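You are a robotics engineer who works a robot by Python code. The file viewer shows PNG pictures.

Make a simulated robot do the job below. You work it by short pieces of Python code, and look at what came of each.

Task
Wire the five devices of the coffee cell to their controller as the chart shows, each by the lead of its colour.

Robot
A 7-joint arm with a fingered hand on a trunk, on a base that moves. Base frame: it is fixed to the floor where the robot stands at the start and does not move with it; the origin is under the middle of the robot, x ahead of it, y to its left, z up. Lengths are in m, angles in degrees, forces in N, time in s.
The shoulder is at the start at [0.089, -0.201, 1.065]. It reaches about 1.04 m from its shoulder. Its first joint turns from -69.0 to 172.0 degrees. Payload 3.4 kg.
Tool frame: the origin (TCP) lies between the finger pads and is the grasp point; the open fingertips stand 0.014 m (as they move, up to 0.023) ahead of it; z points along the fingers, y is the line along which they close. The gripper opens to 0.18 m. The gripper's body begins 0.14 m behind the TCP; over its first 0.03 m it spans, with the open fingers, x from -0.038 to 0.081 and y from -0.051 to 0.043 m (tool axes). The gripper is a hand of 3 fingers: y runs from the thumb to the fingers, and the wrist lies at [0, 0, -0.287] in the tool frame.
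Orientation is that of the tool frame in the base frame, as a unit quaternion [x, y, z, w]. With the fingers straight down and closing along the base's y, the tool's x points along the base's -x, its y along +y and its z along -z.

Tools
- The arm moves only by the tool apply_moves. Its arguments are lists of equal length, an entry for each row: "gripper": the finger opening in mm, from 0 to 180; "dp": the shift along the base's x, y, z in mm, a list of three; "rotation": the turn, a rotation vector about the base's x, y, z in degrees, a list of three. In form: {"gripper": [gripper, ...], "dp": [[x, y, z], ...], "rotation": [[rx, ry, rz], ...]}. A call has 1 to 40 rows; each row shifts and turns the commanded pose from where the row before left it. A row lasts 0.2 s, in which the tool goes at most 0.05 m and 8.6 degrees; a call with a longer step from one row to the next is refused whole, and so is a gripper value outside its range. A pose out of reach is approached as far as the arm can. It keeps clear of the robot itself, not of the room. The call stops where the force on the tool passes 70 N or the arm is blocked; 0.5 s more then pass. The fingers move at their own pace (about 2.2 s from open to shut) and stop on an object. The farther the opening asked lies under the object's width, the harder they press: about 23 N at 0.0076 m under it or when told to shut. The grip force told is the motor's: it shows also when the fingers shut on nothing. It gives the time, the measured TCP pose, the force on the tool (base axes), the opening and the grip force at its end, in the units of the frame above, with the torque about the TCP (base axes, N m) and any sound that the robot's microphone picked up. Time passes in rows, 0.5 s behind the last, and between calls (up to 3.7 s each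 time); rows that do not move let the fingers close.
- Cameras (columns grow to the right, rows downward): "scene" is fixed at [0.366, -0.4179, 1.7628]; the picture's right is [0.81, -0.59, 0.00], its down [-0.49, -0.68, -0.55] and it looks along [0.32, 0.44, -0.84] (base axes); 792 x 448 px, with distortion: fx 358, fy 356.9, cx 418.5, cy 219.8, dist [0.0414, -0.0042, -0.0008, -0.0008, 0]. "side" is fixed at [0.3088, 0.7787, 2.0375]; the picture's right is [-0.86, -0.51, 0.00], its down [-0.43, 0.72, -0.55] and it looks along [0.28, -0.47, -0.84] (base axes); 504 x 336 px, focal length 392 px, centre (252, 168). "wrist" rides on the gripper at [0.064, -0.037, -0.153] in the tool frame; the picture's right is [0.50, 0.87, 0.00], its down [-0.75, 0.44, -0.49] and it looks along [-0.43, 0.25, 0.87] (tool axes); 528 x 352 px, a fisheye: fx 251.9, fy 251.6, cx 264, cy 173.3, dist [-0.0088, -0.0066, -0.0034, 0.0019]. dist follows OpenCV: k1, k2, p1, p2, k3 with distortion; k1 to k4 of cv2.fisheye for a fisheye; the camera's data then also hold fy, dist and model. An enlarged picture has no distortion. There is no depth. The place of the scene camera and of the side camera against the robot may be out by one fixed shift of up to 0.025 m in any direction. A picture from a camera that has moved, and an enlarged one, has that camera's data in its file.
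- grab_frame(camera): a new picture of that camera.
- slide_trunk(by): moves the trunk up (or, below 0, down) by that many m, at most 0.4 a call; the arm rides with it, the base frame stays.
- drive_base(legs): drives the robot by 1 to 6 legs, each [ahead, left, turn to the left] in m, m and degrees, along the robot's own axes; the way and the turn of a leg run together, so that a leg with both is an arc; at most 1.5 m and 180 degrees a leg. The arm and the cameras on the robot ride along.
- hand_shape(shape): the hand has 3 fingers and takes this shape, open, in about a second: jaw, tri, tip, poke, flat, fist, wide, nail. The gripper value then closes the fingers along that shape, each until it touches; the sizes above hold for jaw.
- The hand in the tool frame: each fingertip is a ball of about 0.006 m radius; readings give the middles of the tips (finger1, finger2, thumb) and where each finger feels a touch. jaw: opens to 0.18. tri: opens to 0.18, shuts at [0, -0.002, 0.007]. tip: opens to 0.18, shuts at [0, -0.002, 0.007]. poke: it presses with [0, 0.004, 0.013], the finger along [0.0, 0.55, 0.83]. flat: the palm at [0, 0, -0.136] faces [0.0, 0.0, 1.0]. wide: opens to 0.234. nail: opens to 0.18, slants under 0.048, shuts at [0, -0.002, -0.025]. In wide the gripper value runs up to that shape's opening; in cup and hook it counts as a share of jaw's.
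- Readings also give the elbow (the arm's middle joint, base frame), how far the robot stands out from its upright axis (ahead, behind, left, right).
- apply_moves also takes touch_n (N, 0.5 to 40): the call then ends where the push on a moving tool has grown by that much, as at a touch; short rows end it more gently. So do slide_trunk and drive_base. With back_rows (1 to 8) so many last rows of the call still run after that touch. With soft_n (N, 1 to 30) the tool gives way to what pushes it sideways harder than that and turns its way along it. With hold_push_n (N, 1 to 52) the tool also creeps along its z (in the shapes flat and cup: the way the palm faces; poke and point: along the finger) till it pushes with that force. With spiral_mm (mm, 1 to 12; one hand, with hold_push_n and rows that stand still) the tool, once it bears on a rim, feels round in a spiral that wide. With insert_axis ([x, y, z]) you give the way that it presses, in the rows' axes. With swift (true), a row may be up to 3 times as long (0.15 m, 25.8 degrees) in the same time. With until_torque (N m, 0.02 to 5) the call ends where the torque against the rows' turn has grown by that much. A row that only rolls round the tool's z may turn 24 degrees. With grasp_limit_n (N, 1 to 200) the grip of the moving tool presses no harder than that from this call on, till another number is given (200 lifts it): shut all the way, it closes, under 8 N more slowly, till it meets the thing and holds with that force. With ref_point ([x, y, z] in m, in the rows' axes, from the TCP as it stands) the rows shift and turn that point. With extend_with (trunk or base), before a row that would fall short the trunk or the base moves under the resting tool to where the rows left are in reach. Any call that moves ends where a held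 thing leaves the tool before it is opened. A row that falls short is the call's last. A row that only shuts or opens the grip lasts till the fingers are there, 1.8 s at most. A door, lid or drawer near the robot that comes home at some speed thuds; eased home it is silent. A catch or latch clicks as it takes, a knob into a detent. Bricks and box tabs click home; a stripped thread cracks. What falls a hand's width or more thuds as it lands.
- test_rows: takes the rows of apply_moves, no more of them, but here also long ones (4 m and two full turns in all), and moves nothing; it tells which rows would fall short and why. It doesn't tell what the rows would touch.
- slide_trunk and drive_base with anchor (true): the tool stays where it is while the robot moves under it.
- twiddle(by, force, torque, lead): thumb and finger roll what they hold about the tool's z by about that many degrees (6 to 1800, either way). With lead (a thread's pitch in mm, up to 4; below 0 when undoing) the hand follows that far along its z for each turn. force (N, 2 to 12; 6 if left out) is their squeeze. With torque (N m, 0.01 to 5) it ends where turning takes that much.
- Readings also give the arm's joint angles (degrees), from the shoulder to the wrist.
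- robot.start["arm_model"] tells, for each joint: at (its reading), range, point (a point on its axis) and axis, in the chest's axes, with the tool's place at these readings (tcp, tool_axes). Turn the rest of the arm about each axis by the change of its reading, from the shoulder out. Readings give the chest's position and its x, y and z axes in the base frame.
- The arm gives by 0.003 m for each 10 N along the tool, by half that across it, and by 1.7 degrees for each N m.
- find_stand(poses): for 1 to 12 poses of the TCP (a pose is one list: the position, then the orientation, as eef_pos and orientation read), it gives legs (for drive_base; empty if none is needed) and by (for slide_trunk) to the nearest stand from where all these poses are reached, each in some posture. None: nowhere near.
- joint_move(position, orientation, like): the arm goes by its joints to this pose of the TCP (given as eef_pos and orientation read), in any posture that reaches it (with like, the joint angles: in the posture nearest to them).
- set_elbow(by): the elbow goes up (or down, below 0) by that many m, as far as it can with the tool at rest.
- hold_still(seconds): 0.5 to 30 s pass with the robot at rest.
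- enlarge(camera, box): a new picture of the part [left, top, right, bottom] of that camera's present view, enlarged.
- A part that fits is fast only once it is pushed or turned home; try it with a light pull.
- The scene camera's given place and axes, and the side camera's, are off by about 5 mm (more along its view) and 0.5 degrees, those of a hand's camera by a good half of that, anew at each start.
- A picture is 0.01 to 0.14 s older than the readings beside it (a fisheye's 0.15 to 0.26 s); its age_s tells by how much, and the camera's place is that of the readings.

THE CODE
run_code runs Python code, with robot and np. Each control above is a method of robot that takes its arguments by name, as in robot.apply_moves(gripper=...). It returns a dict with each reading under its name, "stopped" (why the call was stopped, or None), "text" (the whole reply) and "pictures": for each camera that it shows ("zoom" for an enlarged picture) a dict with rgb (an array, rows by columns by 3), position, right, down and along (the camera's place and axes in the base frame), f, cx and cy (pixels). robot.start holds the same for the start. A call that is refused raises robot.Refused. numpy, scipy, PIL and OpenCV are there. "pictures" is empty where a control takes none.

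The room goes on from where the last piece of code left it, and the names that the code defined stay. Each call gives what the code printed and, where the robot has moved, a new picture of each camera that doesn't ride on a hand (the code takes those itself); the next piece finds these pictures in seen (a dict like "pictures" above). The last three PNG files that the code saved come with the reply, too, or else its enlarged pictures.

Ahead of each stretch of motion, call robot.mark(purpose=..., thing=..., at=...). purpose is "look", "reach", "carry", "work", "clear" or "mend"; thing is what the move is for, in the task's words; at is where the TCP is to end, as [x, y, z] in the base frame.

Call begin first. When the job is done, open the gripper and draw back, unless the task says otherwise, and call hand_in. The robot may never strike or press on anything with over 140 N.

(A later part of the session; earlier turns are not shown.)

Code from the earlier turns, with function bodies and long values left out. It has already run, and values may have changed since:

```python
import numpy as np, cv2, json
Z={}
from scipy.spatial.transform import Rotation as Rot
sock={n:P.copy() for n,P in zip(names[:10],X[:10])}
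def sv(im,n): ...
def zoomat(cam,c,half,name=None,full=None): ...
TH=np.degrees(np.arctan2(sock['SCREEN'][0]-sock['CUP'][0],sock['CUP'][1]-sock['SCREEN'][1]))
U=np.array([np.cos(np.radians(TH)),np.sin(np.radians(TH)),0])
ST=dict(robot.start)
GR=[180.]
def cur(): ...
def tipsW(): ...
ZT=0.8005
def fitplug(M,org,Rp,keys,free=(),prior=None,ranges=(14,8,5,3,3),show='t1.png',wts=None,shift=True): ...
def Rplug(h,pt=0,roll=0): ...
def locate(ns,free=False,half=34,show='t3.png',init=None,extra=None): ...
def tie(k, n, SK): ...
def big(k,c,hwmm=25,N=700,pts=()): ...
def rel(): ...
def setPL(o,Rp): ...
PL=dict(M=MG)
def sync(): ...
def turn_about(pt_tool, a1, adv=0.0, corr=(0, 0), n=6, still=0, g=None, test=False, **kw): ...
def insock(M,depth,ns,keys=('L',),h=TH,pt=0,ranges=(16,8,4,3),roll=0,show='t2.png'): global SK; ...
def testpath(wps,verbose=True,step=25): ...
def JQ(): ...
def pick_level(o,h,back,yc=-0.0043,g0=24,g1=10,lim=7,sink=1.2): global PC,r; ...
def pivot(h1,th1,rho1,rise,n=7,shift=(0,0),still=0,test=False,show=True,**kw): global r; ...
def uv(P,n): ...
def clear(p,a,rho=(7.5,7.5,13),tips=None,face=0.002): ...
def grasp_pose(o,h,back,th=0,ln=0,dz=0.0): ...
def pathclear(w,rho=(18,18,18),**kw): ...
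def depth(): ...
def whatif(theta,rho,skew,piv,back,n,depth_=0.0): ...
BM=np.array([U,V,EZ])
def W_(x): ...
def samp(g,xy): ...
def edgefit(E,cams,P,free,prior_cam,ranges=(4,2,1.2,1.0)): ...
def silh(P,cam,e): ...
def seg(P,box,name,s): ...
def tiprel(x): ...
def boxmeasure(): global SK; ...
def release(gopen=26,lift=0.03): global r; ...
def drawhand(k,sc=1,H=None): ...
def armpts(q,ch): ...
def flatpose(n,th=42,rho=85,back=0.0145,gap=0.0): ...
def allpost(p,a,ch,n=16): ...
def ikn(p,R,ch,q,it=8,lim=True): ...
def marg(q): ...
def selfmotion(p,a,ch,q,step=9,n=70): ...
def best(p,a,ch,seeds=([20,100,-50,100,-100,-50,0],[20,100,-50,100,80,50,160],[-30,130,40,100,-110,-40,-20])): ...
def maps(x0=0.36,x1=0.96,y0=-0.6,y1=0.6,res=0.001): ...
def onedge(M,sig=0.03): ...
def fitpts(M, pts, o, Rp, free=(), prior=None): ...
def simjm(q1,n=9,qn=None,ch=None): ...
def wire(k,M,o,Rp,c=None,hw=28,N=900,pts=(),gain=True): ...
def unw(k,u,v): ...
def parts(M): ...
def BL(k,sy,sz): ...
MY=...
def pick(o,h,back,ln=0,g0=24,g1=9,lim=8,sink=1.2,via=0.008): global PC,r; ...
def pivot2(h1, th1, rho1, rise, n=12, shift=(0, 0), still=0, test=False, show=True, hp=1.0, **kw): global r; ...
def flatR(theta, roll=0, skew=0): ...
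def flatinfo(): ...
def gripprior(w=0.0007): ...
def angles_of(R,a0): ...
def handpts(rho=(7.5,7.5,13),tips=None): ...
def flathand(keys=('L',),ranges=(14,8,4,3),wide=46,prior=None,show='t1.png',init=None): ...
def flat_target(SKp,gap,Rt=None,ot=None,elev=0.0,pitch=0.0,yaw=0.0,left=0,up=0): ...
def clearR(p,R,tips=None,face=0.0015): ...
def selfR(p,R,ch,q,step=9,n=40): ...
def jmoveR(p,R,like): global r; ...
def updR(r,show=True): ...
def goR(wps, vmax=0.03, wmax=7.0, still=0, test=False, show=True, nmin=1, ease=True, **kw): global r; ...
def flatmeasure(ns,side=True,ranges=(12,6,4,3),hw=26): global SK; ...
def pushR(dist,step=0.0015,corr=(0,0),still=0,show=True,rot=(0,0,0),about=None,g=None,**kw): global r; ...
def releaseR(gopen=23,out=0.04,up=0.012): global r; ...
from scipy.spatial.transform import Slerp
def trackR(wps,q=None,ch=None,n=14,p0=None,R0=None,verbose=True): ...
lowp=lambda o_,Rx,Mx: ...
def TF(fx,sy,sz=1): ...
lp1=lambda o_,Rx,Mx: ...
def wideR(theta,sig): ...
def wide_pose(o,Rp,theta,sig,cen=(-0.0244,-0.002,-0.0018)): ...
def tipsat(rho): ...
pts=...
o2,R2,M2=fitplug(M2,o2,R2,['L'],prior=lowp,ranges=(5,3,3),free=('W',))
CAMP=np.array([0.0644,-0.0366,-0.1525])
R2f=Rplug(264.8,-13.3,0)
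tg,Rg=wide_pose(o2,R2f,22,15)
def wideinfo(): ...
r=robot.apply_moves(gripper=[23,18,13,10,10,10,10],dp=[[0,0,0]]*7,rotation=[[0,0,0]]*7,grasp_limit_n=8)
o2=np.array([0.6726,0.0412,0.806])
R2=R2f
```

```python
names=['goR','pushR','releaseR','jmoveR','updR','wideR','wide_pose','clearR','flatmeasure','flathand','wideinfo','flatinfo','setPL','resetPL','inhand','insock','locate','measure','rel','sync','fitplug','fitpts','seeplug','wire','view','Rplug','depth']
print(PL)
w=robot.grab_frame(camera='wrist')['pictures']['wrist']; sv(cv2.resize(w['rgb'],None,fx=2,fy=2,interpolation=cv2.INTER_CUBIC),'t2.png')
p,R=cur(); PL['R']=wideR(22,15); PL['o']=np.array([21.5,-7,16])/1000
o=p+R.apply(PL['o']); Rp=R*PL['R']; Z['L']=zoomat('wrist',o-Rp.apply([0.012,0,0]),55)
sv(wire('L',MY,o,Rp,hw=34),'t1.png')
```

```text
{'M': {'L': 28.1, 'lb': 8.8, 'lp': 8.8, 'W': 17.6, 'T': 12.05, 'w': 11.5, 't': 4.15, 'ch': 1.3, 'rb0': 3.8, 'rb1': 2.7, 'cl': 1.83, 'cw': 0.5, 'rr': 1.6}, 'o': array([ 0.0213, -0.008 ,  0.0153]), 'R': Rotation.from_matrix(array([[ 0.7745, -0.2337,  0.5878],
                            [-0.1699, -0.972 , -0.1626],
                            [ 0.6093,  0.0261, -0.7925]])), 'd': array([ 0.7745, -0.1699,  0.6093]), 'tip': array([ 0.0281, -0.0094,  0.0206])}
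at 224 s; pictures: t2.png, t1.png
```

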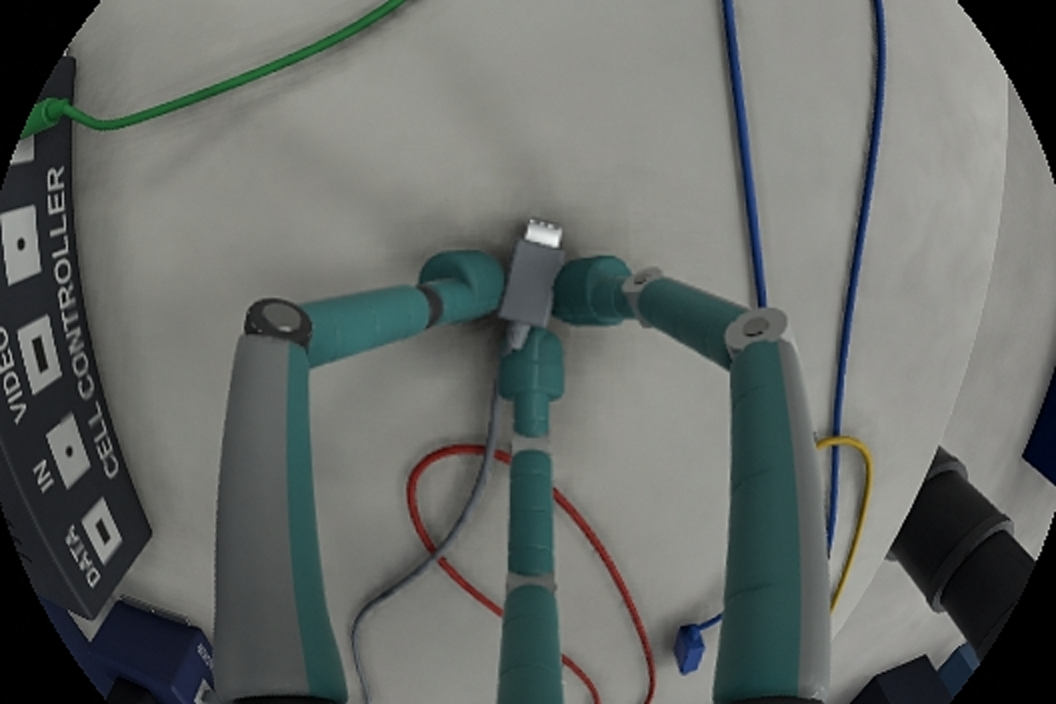

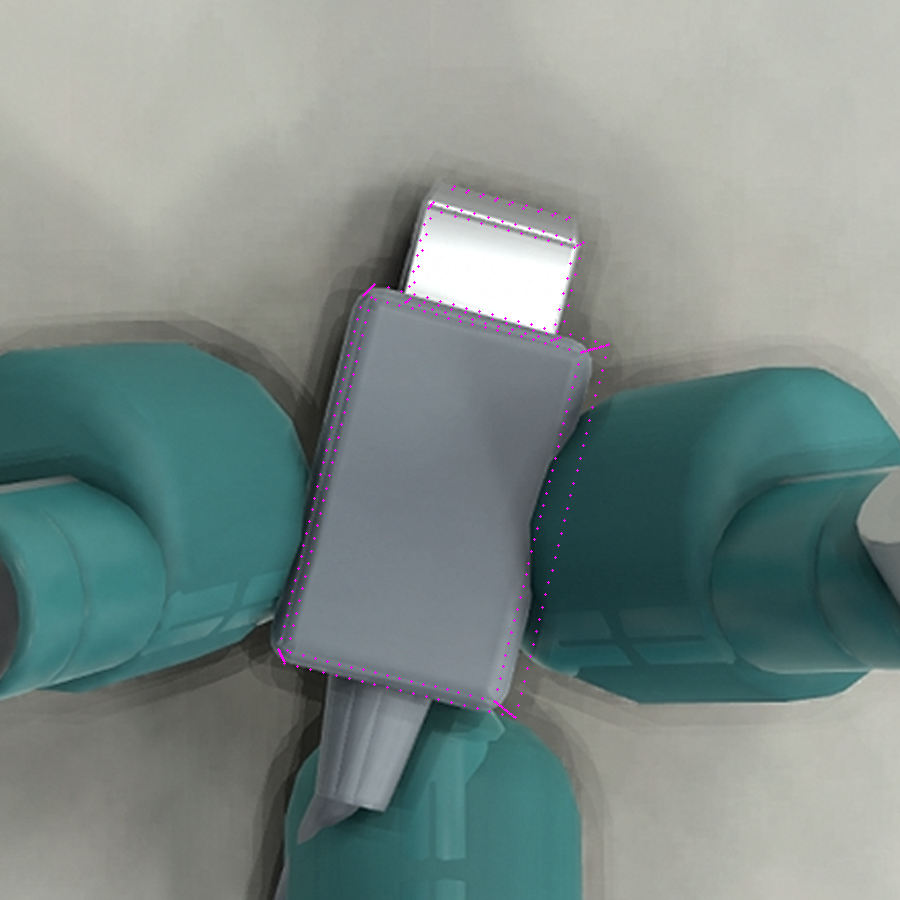

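```python
pts=[unw('L',379,303)+(TF(0,1),),unw('L',573,357)+(TF(0,-1),),unw('L',292,641)+(TF(1,1),),unw('L',487,693)+(TF(1,-1),),
     unw('L',429,207)+(BL(1,1,1),),unw('L',578,243)+(BL(1,-1,1),),unw('L',443,184)+(BL(2,1,1),),unw('L',573,216)+(BL(2,-1,1),)]
o1,Rp1,_=fitpts(MY,pts,o,Rp)
setPL(o1,Rp1); wideinfo(); print(o1,Rp1.as_euler('ZYX',degrees=True))
o2,Rp2,_=fitplug(MY,o1,Rp1,['L'],ranges=(4,3,3),show='t2.png'); setPL(o2,Rp2); wideinfo()
sv(wire('L',MY,o2,Rp2,hw=34),'t1.png')
```

```text
res 0.9 {}
tool: front [21.7093 -7.4935 14.47  ] theta 25.7 skew -12.6 | tips behind front [17.3 33.  20.8] tips above axis [ 1.9 -5.2 -2.8]
theta 25.1 sigma 16.4 roll -5.4 tips in plug frame [[-17.3, -13.4, -0.9], [-33.0, -5.2, -6.5], [-20.8, 13.7, 0.1]]
[0.672  0.0409 0.8065] [-96.0106  16.5001  -5.7828]
front [0.6721 0.0408 0.8069] heading 263.3 pitch -15.4 width axis rise -7.2 pts [87] med res 0.37 offs mm [] {}
tool: front [21.7951 -7.6227 14.0671] theta 24.5 skew -12.0 | tips behind front [17.1 33.  20.9] tips above axis [ 1.8 -5.  -2.7]
theta 23.9 sigma 16.3 roll -7.1 tips in plug frame [[-17.1, -13.7, -1.4], [-33.0, -5.6, -6.4], [-20.9, 13.4, 0.4]]
at 224 s; pictures: t2.png, t1.png
```

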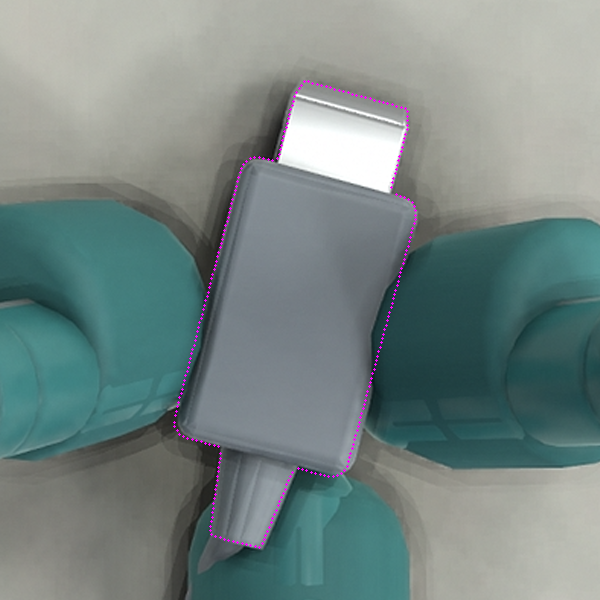

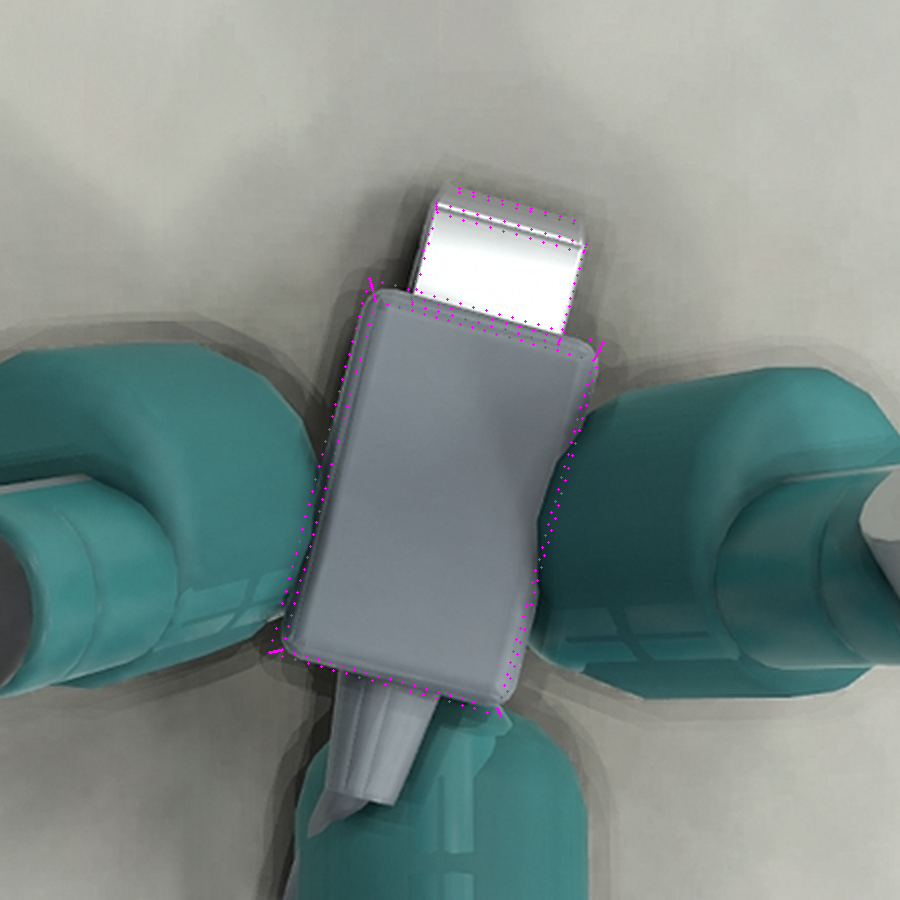

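```python
def up_target(SKp,gap,pitch=0,roll=0,dh=0):
    Rp=Rplug(TH+dh,pitch,roll); R=Rp*PL['R'].inv(); return SKp-U*gap-R.apply(PL['tip']),R
SKD=sock['DATA']+0.002*U
for pt in (0,3):
    t,Rt=up_target(SKD,-0.0088,pt); print(pt,t,clearR(t,Rt),'cam before face',((SKD-(t+Rt.apply(CAMP)))@U*1000).round(1))
t,Rt=up_target(SKD,0.022)
p,R=cur()
mid=Slerp([0,1],Rot.concatenate([R,Rt])) if 'Slerp' in globals() else None
from scipy.spatial.transform import Slerp
sl=Slerp([0,1],Rot.concatenate([R,Rt]))
wps=[(p+[0,0,0.012],R,None),(p+[0.005,0.005,0.04],sl(0.1),None),(t-U*0.06+[0,-0.03,0.02],sl(0.8),None),(t-U*0.02+[0,0,0.003],Rt,None),(t,Rt,None)]
goR(wps,test=True); print(t,np.degrees((Rt*R.inv()).as_rotvec()))
```

```text
0 [0.8494 0.1975 0.8436] {'CTRL': (-0.9, 0), 'table': 31.9, 'palm': 146.6, 'wrist': 180.2} cam before face 23.6
3 [0.8493 0.1975 0.8417] {'CTRL': (0.8, 0), 'table': 29.0, 'palm': 139.4, 'wrist': 173.9} cam before face 32.6
19 every row is in reach
[0.8188 0.1942 0.8436] [ -6.455  -18.4004 101.2009]
at 224 s; pictures: scene, side
```

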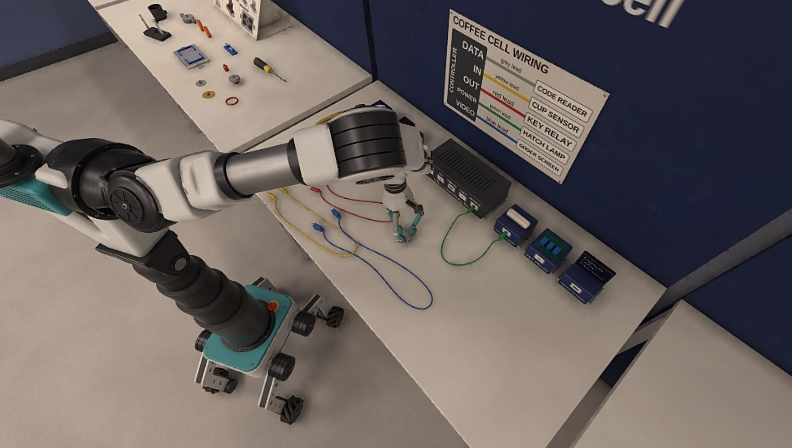

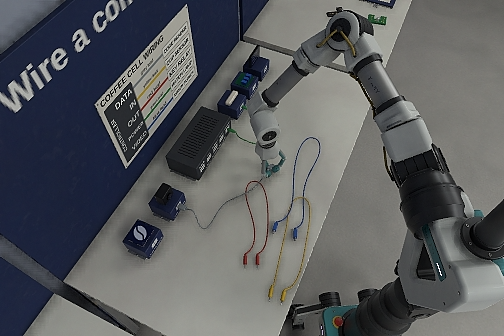

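```python
robot.mark(purpose='carry',thing='grey lead plug to DATA socket',at=[float(x) for x in t])
goR([(p+[0,0,0.006],R,None),(p+[0.004,0.004,0.035],sl(0.08),None)],vmax=0.012,still=2,grasp_limit_n=14)
sync(); p,R=cur(); o=p+R.apply(PL['o']); Rp=R*PL['R']; Z['L']=zoomat('wrist',o-Rp.apply([0.012,0,0]),55); sv(wire('L',MY,o,Rp,hw=34),'t1.png')
```

```text
stopped: None
clock: 225.5
eef_pos: [0.676, 0.0694, 0.8528]
ft_force: [-0.6, 0.9, 0.5]
mean force: [0.3, 0.31, -0.14]
moment: [0.0, -0.02, 0.01]
opening: 0.0182
grasp_force: 9.7
fingertips: [[0.009, 0.0101, 0.0065], [-0.008, 0.0058, 0.0046], [-0.0006, -0.0146, 0.0074]]
touch: [[0.0076, 0.0051, 0.0063], [-0.005, 0.0035, 0.0062], [0.0014, -0.0108, 0.0066]]
joint angles: [-23.3, 118.8, -19.7, 106.3, -80.2, 45.9, 63.8]
elbow: [0.515, -0.0686, 1.4122]
robot x, y, heading: [0.0967, 0.2989, 35.8]
B over bench 0.348 A 0.340
sync: moved [ 1.1  0.2 -1.3] deg 0.11
at 226 s; pictures: scene, side, t1.png
```

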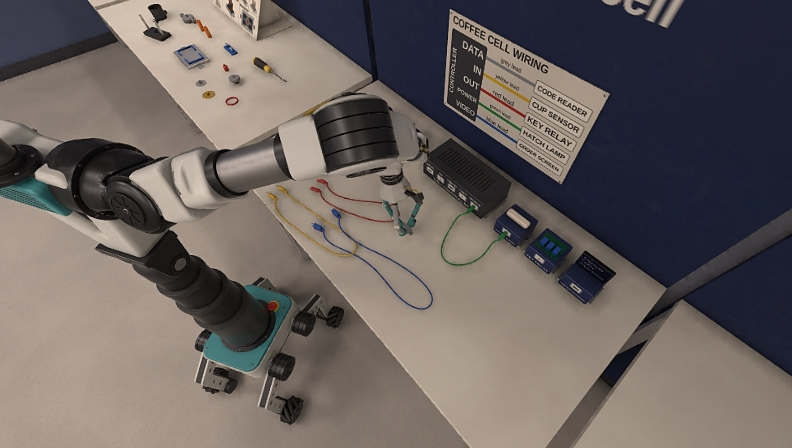

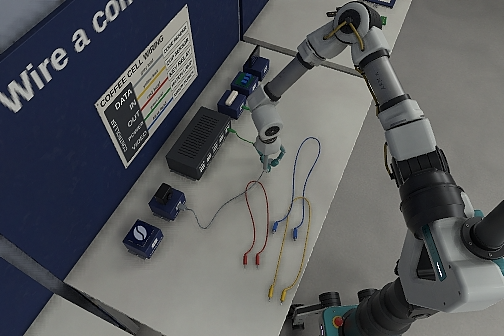

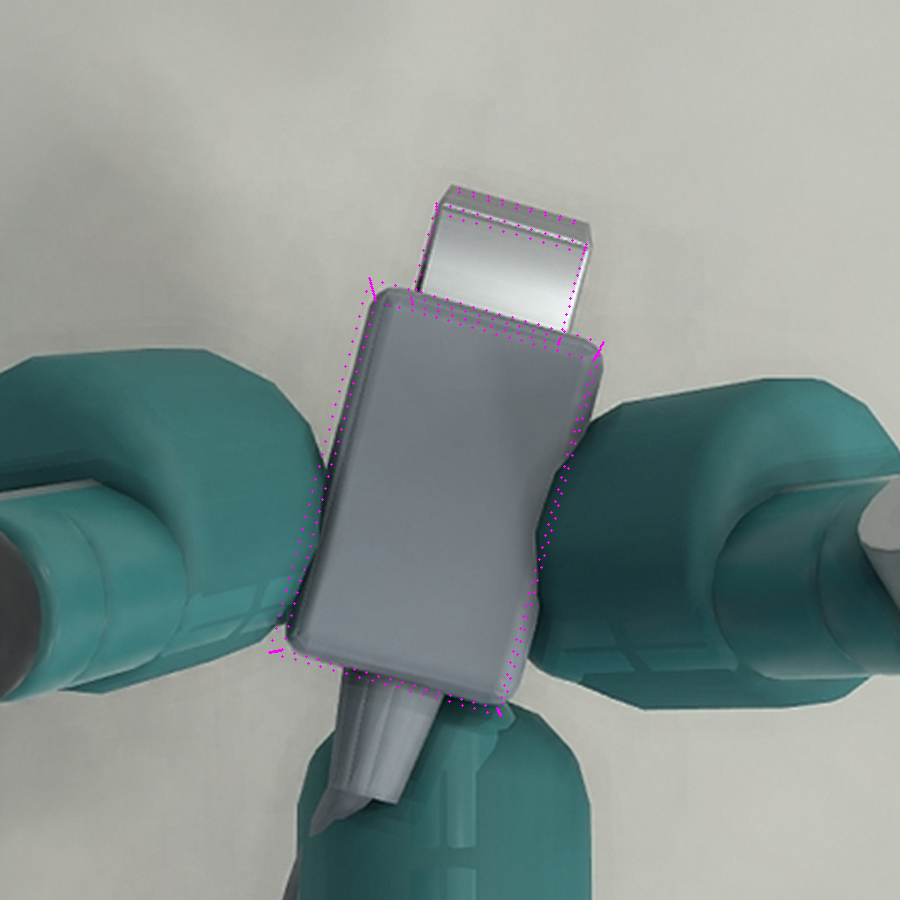

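```python
o2,Rp2,_=fitplug(MY,o,Rp,['L'],ranges=(5,3,3),show=None); setPL(o2,Rp2); wideinfo()
t,Rt=up_target(SKD,0.012,pitch=1); p,R=cur(); sl=Slerp([0,1],Rot.concatenate([R,Rt]))
wps=[(t-U*0.065+[0,-0.035,0.02],sl(0.75),None),(t-U*0.018+[0,0,0.003],Rt,None),(t,Rt,None)]
print(clearR(t,Rt))
goR(wps,vmax=0.025,wmax=6.5,still=3,grasp_limit_n=19)
SK=SKD.copy(); w=robot.grab_frame(camera='wrist')['pictures']['wrist']; sv(cv2.resize(w['rgb'],None,fx=2,fy=2,interpolation=cv2.INTER_CUBIC),'t2.png')
sync(); p,R=cur(); o=p+R.apply(PL['o']); Rp=R*PL['R']; Z['L']=zoomat('wrist',o-Rp.apply([0.006,0,0]),55); sv(wire('L',MY,o,Rp,c=o,hw=40,pts=[SK]),'t1.png')
```

```text
front [0.6803 0.0447 0.841 ] heading 272.0 pitch -15.5 width axis rise -0.2 pts [86] med res 0.41 offs mm [] {}
tool: front [21.8715 -7.4415 14.3925] theta 25.1 skew -12.2 | tips behind front [18.4 33.3 21.3] tips above axis [ 1.7 -3.8 -3.2]
theta 24.5 sigma 14.2 roll -1.8 tips in plug frame [[-18.4, -14.1, -0.2], [-33.3, -5.8, -4.6], [-21.3, 12.2, -1.6]]
{'table': 32.5, 'palm': 147.7, 'wrist': 179.2}
stopped: None
clock: 230.7
eef_pos: [0.829, 0.1965, 0.8432]
ft_force: [-0.1, -0.2, -0.2]
mean force: [0.25, -0.02, -0.17]
moment: [0.0, 0.01, 0.05]
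opening: 0.0171
grasp_force: 13.8
fingertips: [[0.006, 0.0102, 0.0062], [-0.0065, 0.0062, 0.0057], [-0.0006, -0.0146, 0.0074]]
touch: [[0.0049, 0.0067, 0.0063], [-0.0041, 0.0046, 0.0052], [0.001, -0.0113, 0.006]]
joint angles: [-46.5, 129.2, -0.9, 96.4, -97.9, 20.4, -2.5]
elbow: [0.5737, 0.0261, 1.4048]
robot x, y, heading: [0.0968, 0.2989, 35.8]
B over bench 0.333 A 0.306
sync: moved [-0.5  0.3 -0.8] deg 0.27
at 231 s; pictures: scene, side, t2.png, t1.png
```

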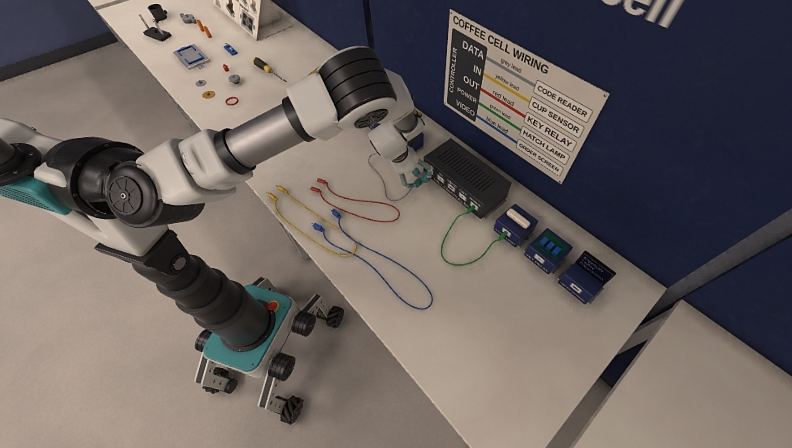

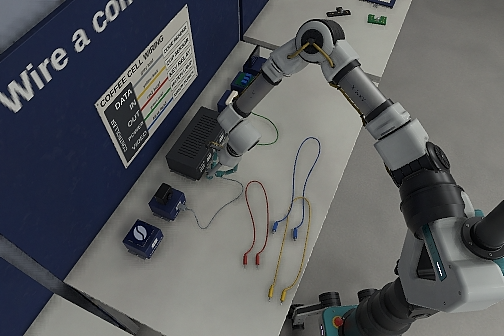

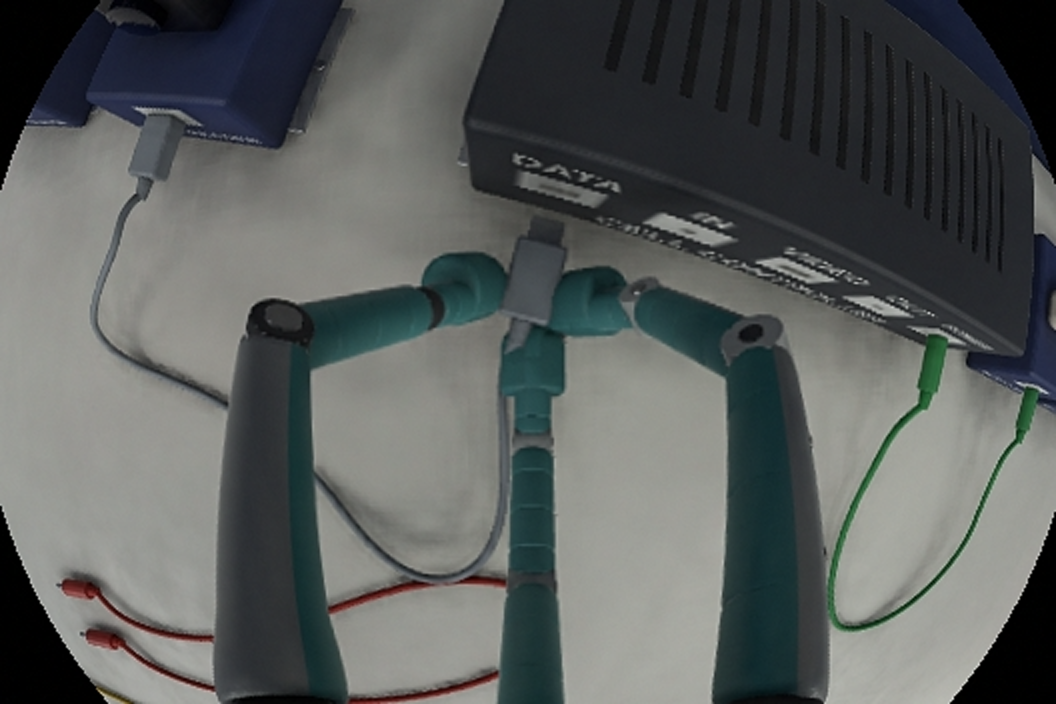

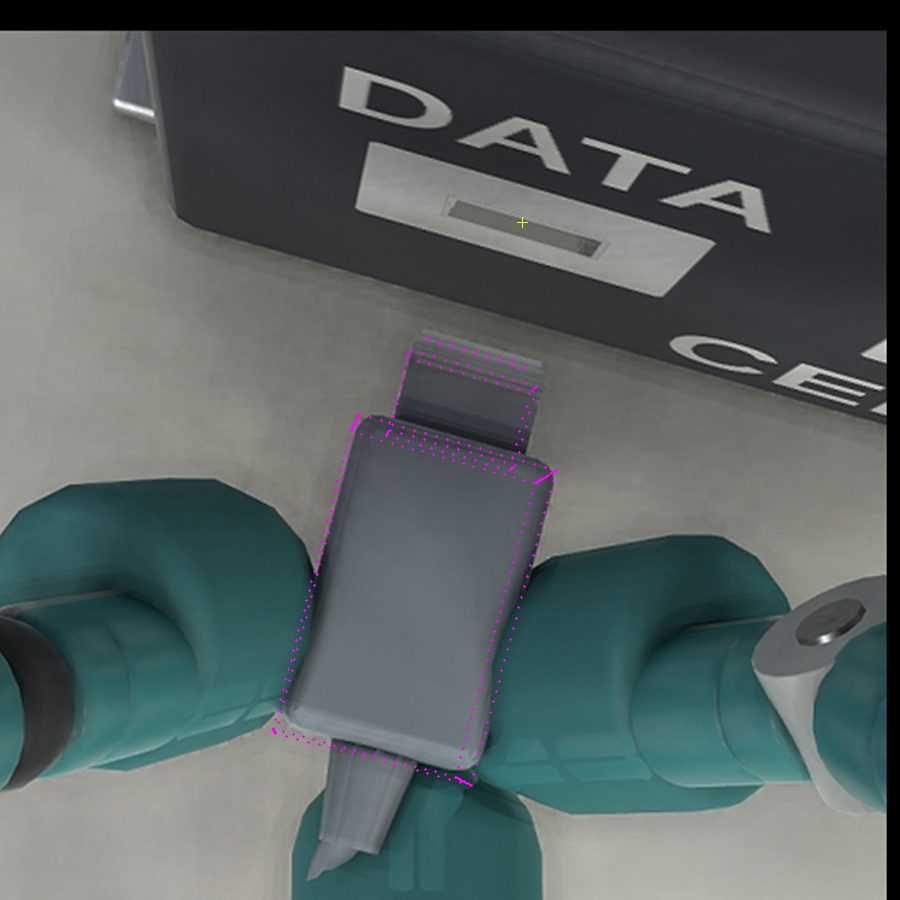

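```python
SK,RK=locate(['DATA','IN','VIDEO'],show='t3.png',init=SK-sock['DATA'])
p,R=cur(); o=p+R.apply(PL['o']); Rp=R*PL['R']
Z['LS2']=zoomat('side',o,18); Z['LC']=zoomat('scene',o,16)
a=wire('LS2',MY,o,Rp,c=o,hw=45,N=700,pts=[SK]); b=wire('LC',MY,o,Rp,c=o,hw=45,N=700,pts=[SK]); sv(np.hstack([a,b]),'t2.png')
Z['L']=zoomat('wrist',o-Rp.apply([0.010,0,0]),44); sv(wire('L',None,o,Rp,hw=26,N=1000),'t1.png')
```

```text
locate DATA shift (in,left,up) mm [ 2.41 -0.51 -1.76] turn deg [-0.67  0.52  0.1 ] size 30.16 21.91 med res 0.40 [56, 56, 56]
at 231 s; pictures: t3.png, t2.png, t1.png
```

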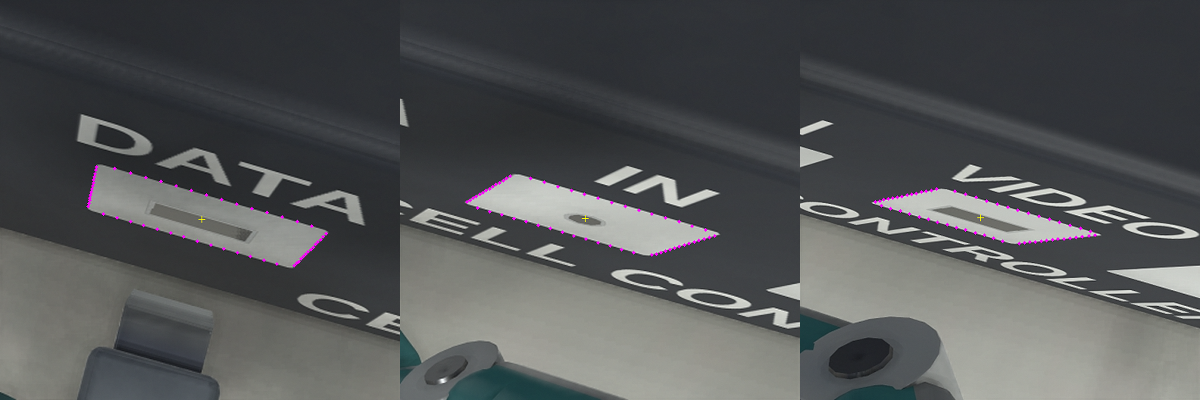

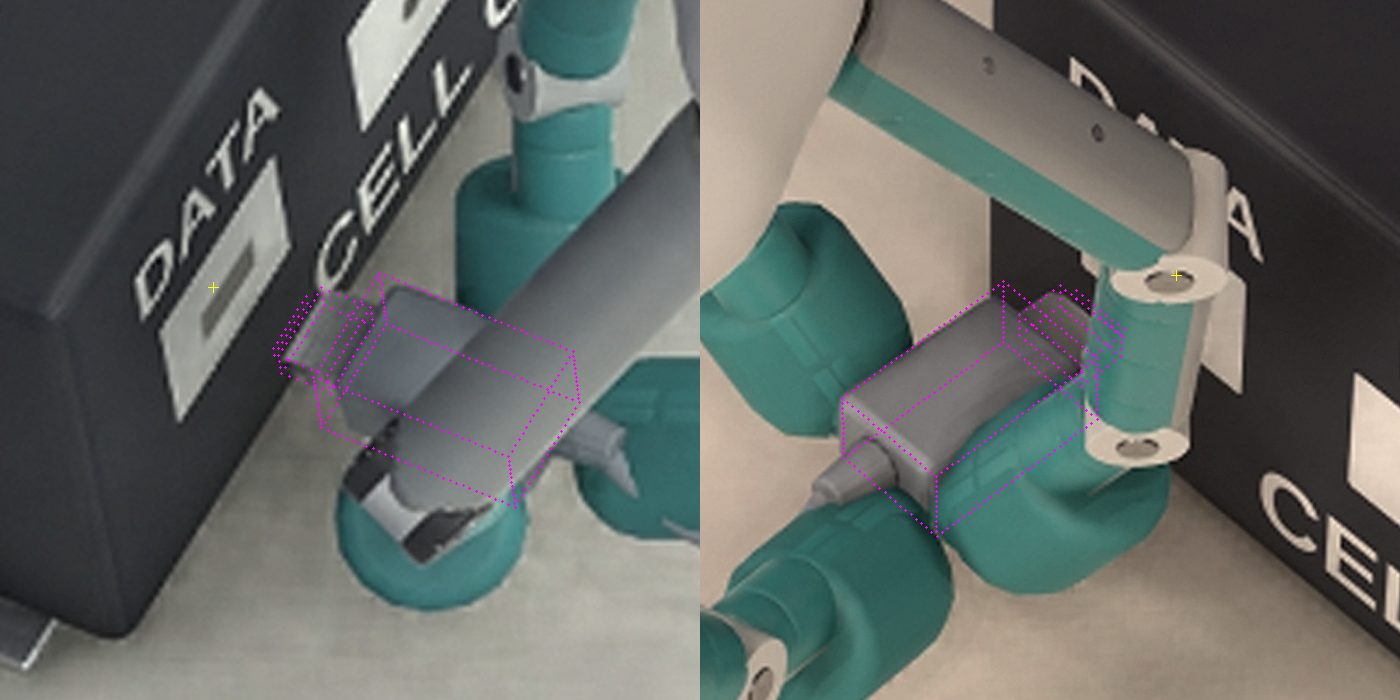

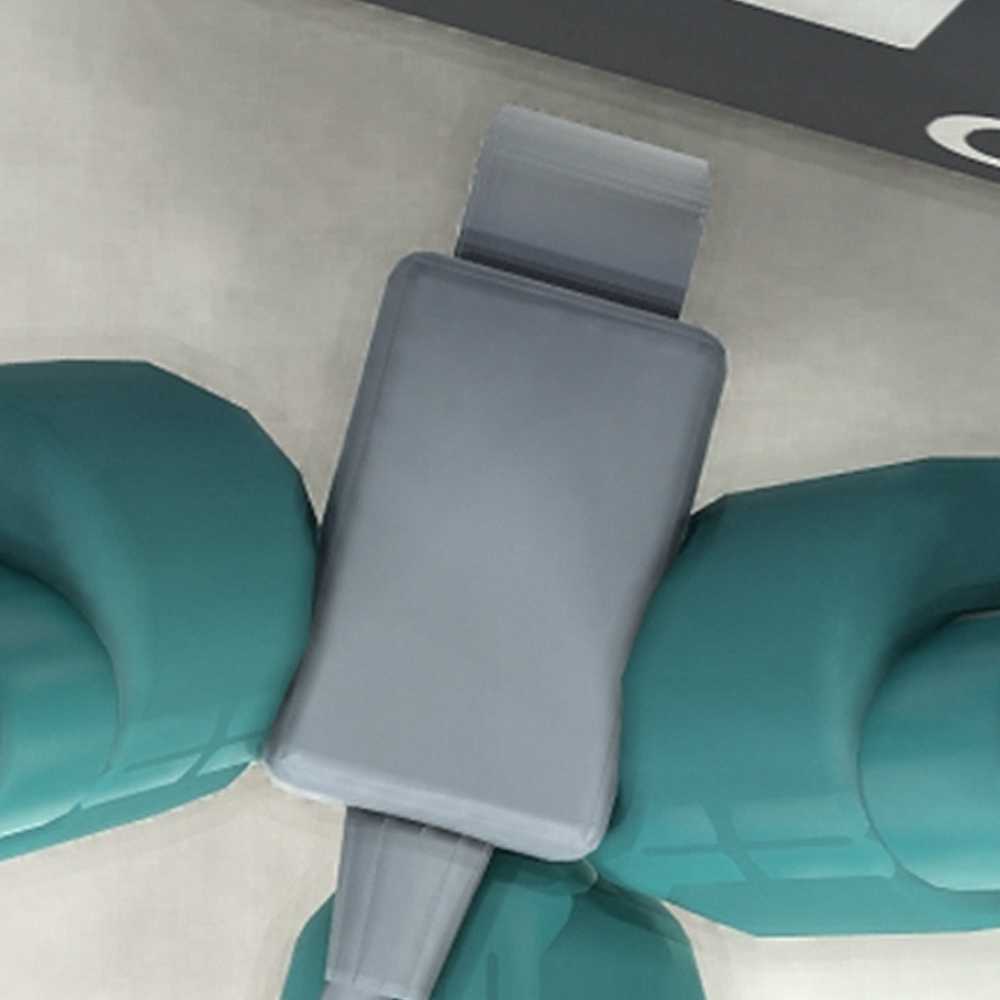

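```python
Z['LC']=zoomat('scene',(o+sock['IN'])/2,18); tie('LC','IN',SK+sock['IN']-sock['DATA']); tie('LS2','DATA',SK)
o2,Rp2,_=fitplug(MY,o+0.0007*U,Rp,['L','LS2','LC'],ranges=(6,4,3,3),shift=False,show='t1.png'); setPL(o2,Rp2); wideinfo(); rel()
o3,Rp3,_=fitplug(MY,o2,Rp2,['L','LS2','LC'],ranges=(4,3,3),shift=True,show=None); d=o3+Rp3.apply([0.0088,0,0])-SK; print(BM@d*1000)
o3,Rp3,_=fitplug(MY,o2,Rp2,['L'],ranges=(4,3,3),shift=True,show=None); d=o3+Rp3.apply([0.0088,0,0])-SK; print(BM@d*1000)
a=wire('LS2',MY,o2,Rp2,c=o2,hw=30,N=700,pts=[SK]); b=wire('LC',MY,o2,Rp2,c=o2-0.01*U,hw=30,N=700,pts=[SK]); sv(np.hstack([a,b]),'t2.png')
```

```text
LC tied [ 1.5 -0.5] 77
LS2 tied [-0.25  0.  ] 65
front [0.856  0.2017 0.8383] heading 5.6 pitch -0.6 width axis rise 1.1 pts [103, 31, 30] med res 0.45 offs mm [[0.0, -0.0], [-0.0, 0.0]] {}
tool: front [22.363  -7.0323 15.6241] theta 26.4 skew -11.4 | tips behind front [21.9 32.3 22.3] tips above axis [ 1.2 -3.9 -2.8]
theta 25.8 sigma 13.2 roll -1.2 tips in plug frame [[-21.9, -13.2, -0.4], [-32.3, -6.5, -4.8], [-22.3, 12.4, -1.3]]
tip rel (in,left,up) [-11.29   0.85  -0.46]
front [0.856  0.2017 0.8382] heading 5.7 pitch -0.2 width axis rise 1.1 pts [106, 32, 32] med res 0.34 offs mm [[0.7, -0.1], [-0.7, 0.4]] {}
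[-11.2535   0.8592  -0.4646]
front [0.8557 0.2018 0.8398] heading 6.0 pitch 1.1 width axis rise -0.1 pts [110] med res 0.31 offs mm [] {}
[-11.5676   1.0695   1.3062]
at 231 s; pictures: t1.png, t2.png
```

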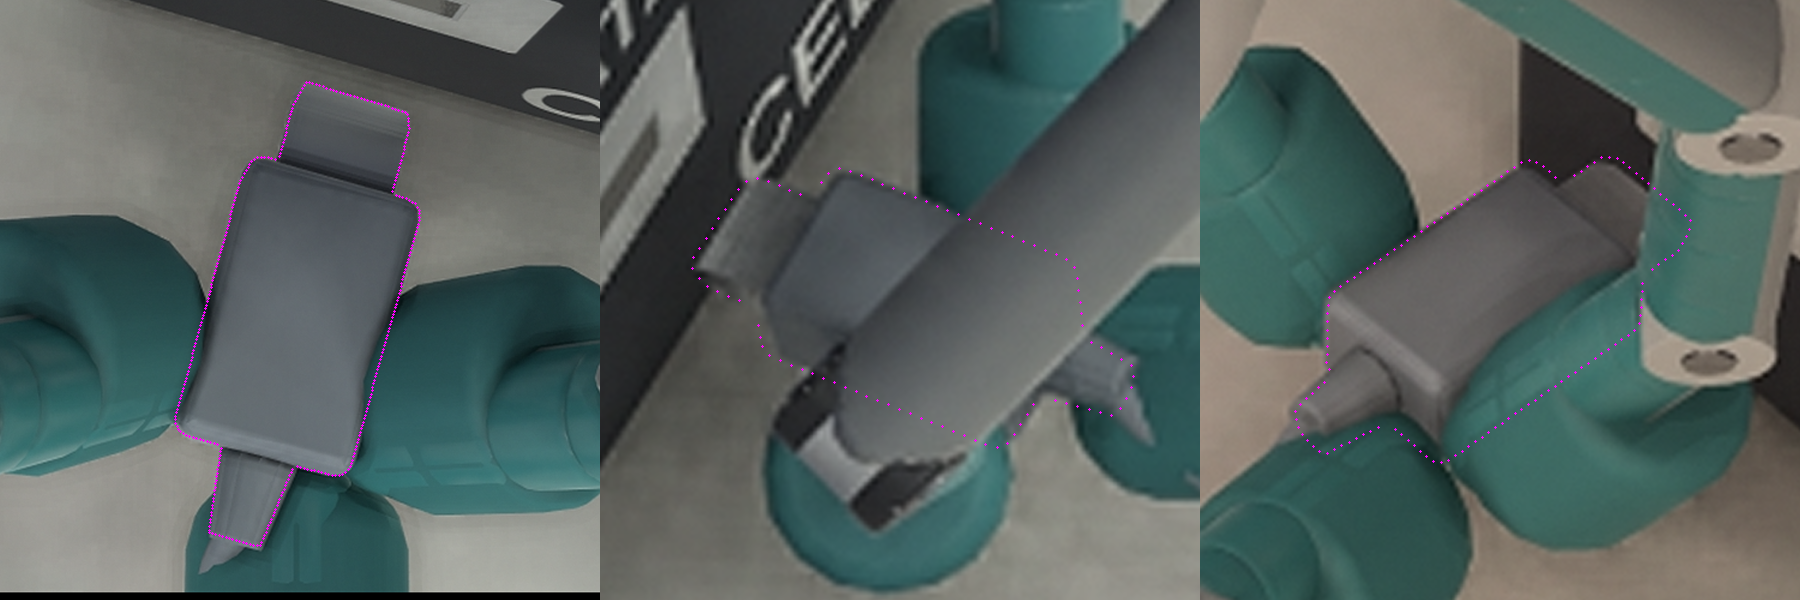

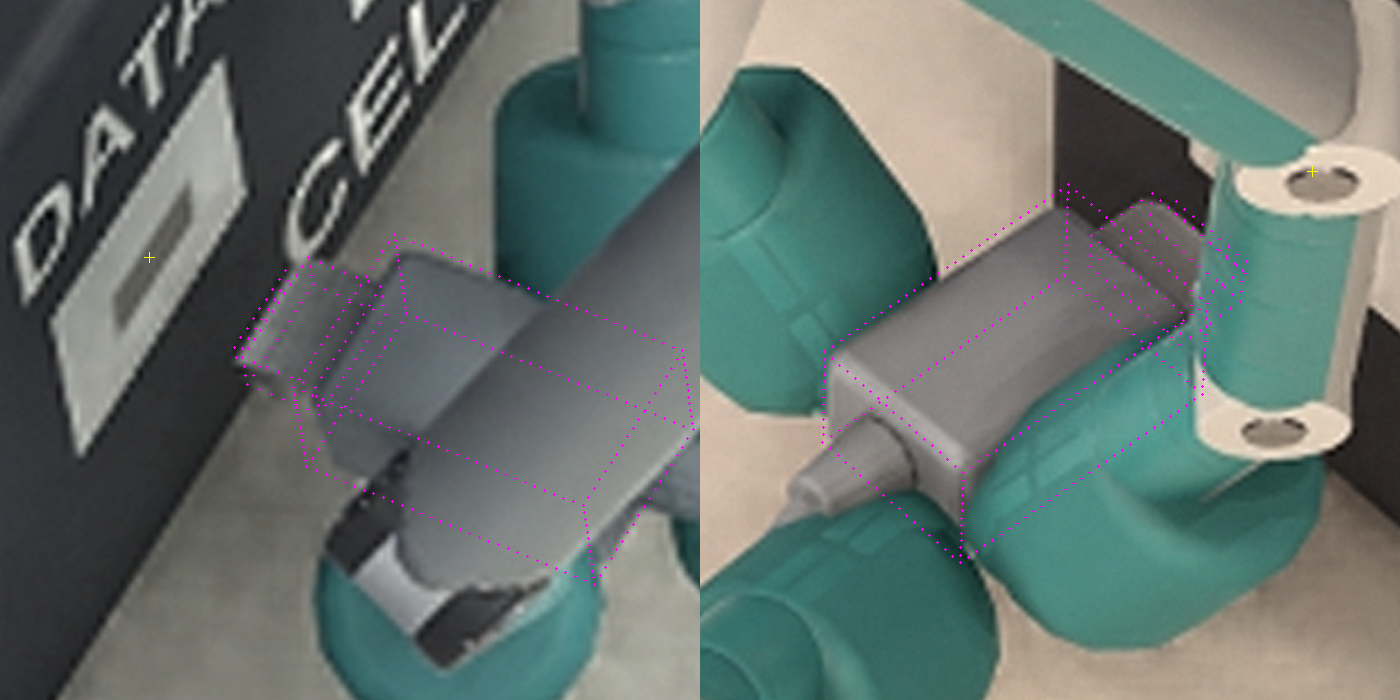

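```python
def upmeasure(ns,nC=None,ranges=(6,4,3,3),hw=26,useS=True):
    global SK
    sync(); SK,RK=locate(ns,show=None,init=SK-sock[ns[0]]); p,R=cur(); o=p+R.apply(PL['o']); Rp=R*PL['R']; c=o-Rp.apply([0.006,0,0])
    Z['L']=zoomat('wrist',c,48); keys=['L']
    if useS: Z['LS2']=zoomat('side',c,18); tie('LS2',ns[0],SK); keys.append('LS2')
    if nC: Z['LC']=zoomat('scene',(c+sock[nC])/2,18); tie('LC',nC,SK+sock[nC]-sock[ns[0]]); keys.append('LC')
    o,Rp,_=fitplug(PL['M'],o,Rp,keys,ranges=ranges,shift=False,show=None); setPL(o,Rp); wideinfo(); rel()
    sv(np.hstack([big(k,o,hw,620,[SK]) for k in keys]),'t1.png')
robot.mark(purpose='work',thing='push grey plug into DATA socket',at=[float(x) for x in cur()[0]+U*0.021])
print(clearR(*up_target(SK,-0.0088)))
pushR(0.0092,step=0.003,corr=(-0.85,0.3),rot=(0,-0.4,0.6),still=3)
upmeasure(['DATA','IN','VIDEO'],'IN')
```

```text
{'CTRL': (2.5, 0), 'table': 31.6, 'palm': 147.0, 'wrist': 178.0}
stopped: None
clock: 232.1
eef_pos: [0.837, 0.1953, 0.8428]
ft_force: [0.0, -0.2, -0.4]
mean force: [0.09, -0.19, -0.22]
moment: [0.0, -0.02, -0.04]
opening: 0.0171
grasp_force: 13.0
fingertips: [[0.0051, 0.0099, 0.006], [-0.0057, 0.0056, 0.0048], [-0.0006, -0.0146, 0.0074]]
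touch: [[0.0045, 0.0058, 0.0059], [-0.0039, 0.0046, 0.0044], [0.0011, -0.0107, 0.0054]]
joint angles: [-47.1, 129.0, -0.7, 95.2, -97.0, 19.7, -4.3]
elbow: [0.5765, 0.0264, 1.4033]
robot x, y, heading: [0.0967, 0.2989, 35.8]
B over bench 0.331 A 0.304
F(in,left,up) [ 0.1 -0.2 -0.2] M [-0.   -0.02 -0.04]
sync: moved [0.3 0.6 0.5] deg 0.11
locate DATA shift (in,left,up) mm [ 3.42 -0.72 -0.15] turn deg [-0.24  0.13 -0.  ] size 30.13 21.91 med res 0.29 [56, 56, 56]
LS2 tied [-0.25  0.  ] 49
LC tied [ 1.75 -0.25] 74
front [0.8646 0.201  0.8404] heading 6.2 pitch 1.8 width axis rise 0.5 pts [96, 23, 31] med res 0.39 offs mm [[0.0, -0.0], [0.0, 0.0]] {}
tool: front [22.6316 -7.1444 14.7338] theta 24.6 skew -11.7 | tips behind front [22.6 31.9 22.2] tips above axis [ 0.7 -2.7 -3. ]
theta 24.0 sigma 13.6 roll -1.8 tips in plug frame [[-22.6, -12.7, -0.9], [-31.9, -6.0, -3.5], [-22.2, 12.5, -1.4]]
tip rel (in,left,up) [-3.84 -0.52  0.4 ]
at 232 s; pictures: scene, side, t1.png
```

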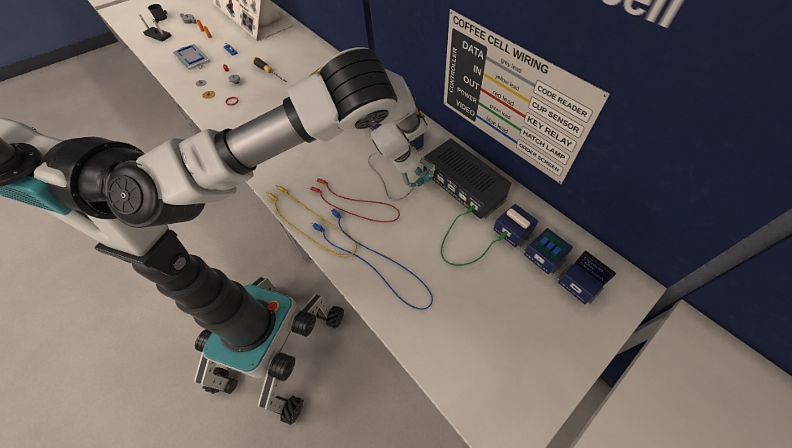

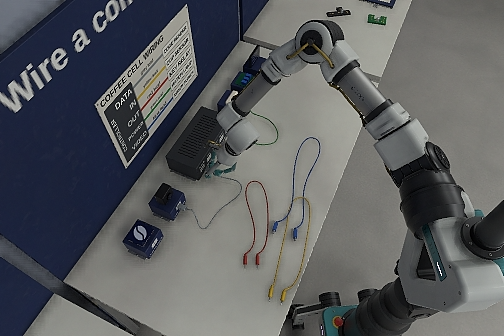

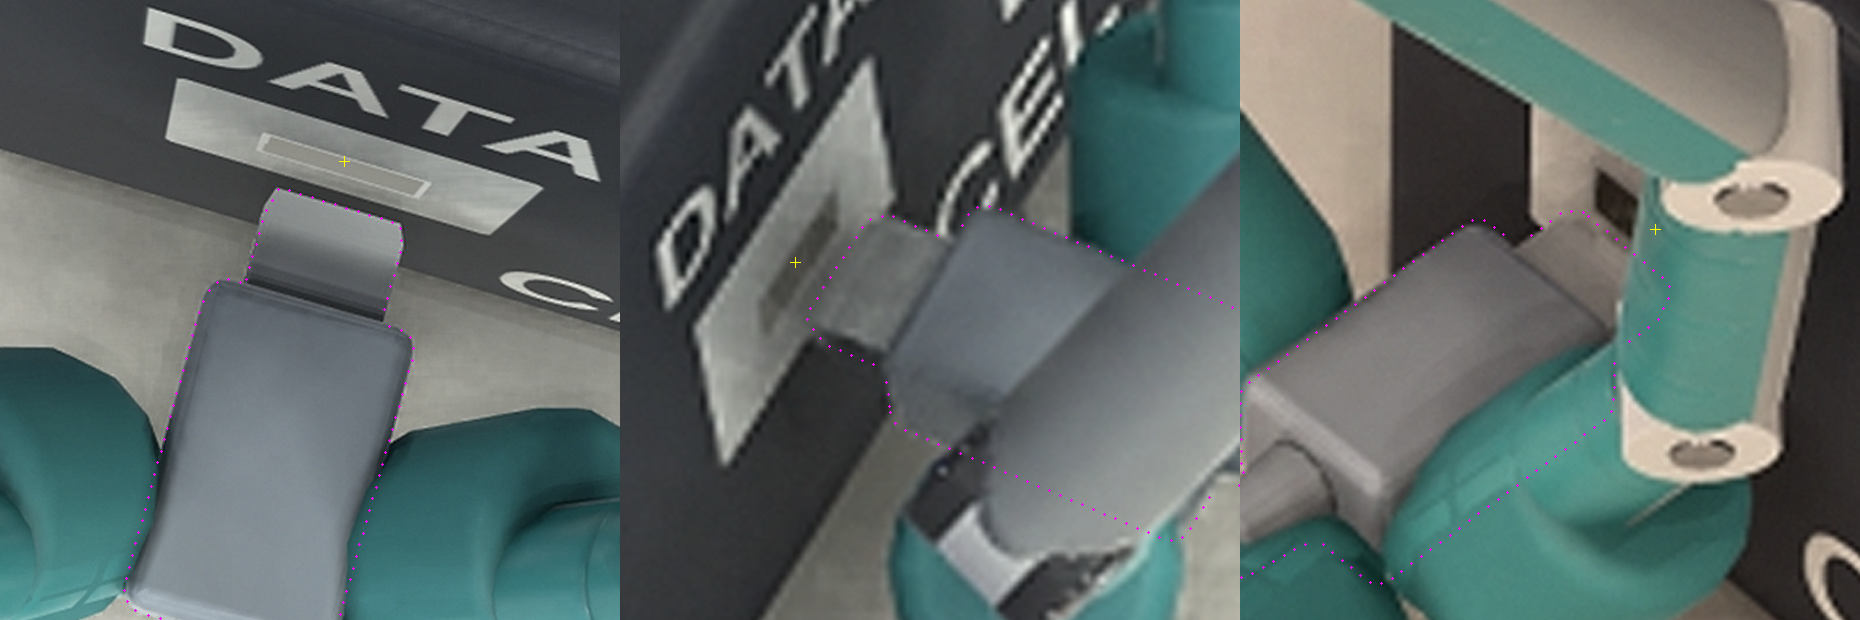

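```python
pushR(0.0095,step=0.0012,corr=(0.45,-0.2),touch_n=4)
upmeasure(['DATA','IN','VIDEO'],'IN')
```

```text
stopped: stopped in row 8: the force on the tool changed by as much as was asked; the commanded pose now lies on the row's line, as far along as the tool got
clock: 234.2
eef_pos: [0.8435, 0.1988, 0.8434]
ft_force: [-1.5, 0.6, -1.1]
moment: [-0.01, 0.03, 0.01]
opening: 0.0172
grasp_force: 18.6
fingertips: [[0.002, 0.0095, 0.0051], [-0.0056, 0.0043, 0.0042], [0.0001, -0.0136, 0.0058]]
touch: [[0.0028, 0.0068, 0.0059], [-0.0043, 0.0044, 0.005], [0.0005, -0.0111, 0.0057]]
joint angles: [-47.8, 128.8, -0.2, 93.8, -94.6, 19.5, -7.0]
elbow: [0.5736, 0.0241, 1.396]
robot x, y, heading: [0.0967, 0.2989, 35.8]
B over bench 0.331 A 0.304
F(in,left,up) [-1.4  0.8 -1.1] M [-0.01  0.03  0.01]
sync: moved [-0.4 -1.4 -1. ] deg 0.31
locate DATA shift (in,left,up) mm [ 3.2  -0.91 -1.42] turn deg [-0.32  0.06  0.02] size 30.1 21.9 med res 0.40 [49, 56, 56]
LS2 tied [-0.25 -0.25] 43
LC tied [ 1.75 -0.25] 74
front [0.8702 0.2015 0.8397] heading 4.3 pitch -1.5 width axis rise 0.1 pts [97, 28, 30] med res 0.48 offs mm [[-0.0, 0.0], [-0.0, -0.0]] {}
tool: front [22.6618 -6.1077 14.3706] theta 27.6 skew -9.3 | tips behind front [24.8 31.  22.4] tips above axis [-1.4 -4.1 -2.9]
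theta 27.2 sigma 12.0 roll -3.0 tips in plug frame [[-24.8, -11.4, -3.0], [-31.0, -4.8, -4.8], [-22.4, 11.6, -1.2]]
tip rel (in,left,up) [ 1.97 -0.68  0.43]
at 235 s; pictures: scene, side, t1.png
```

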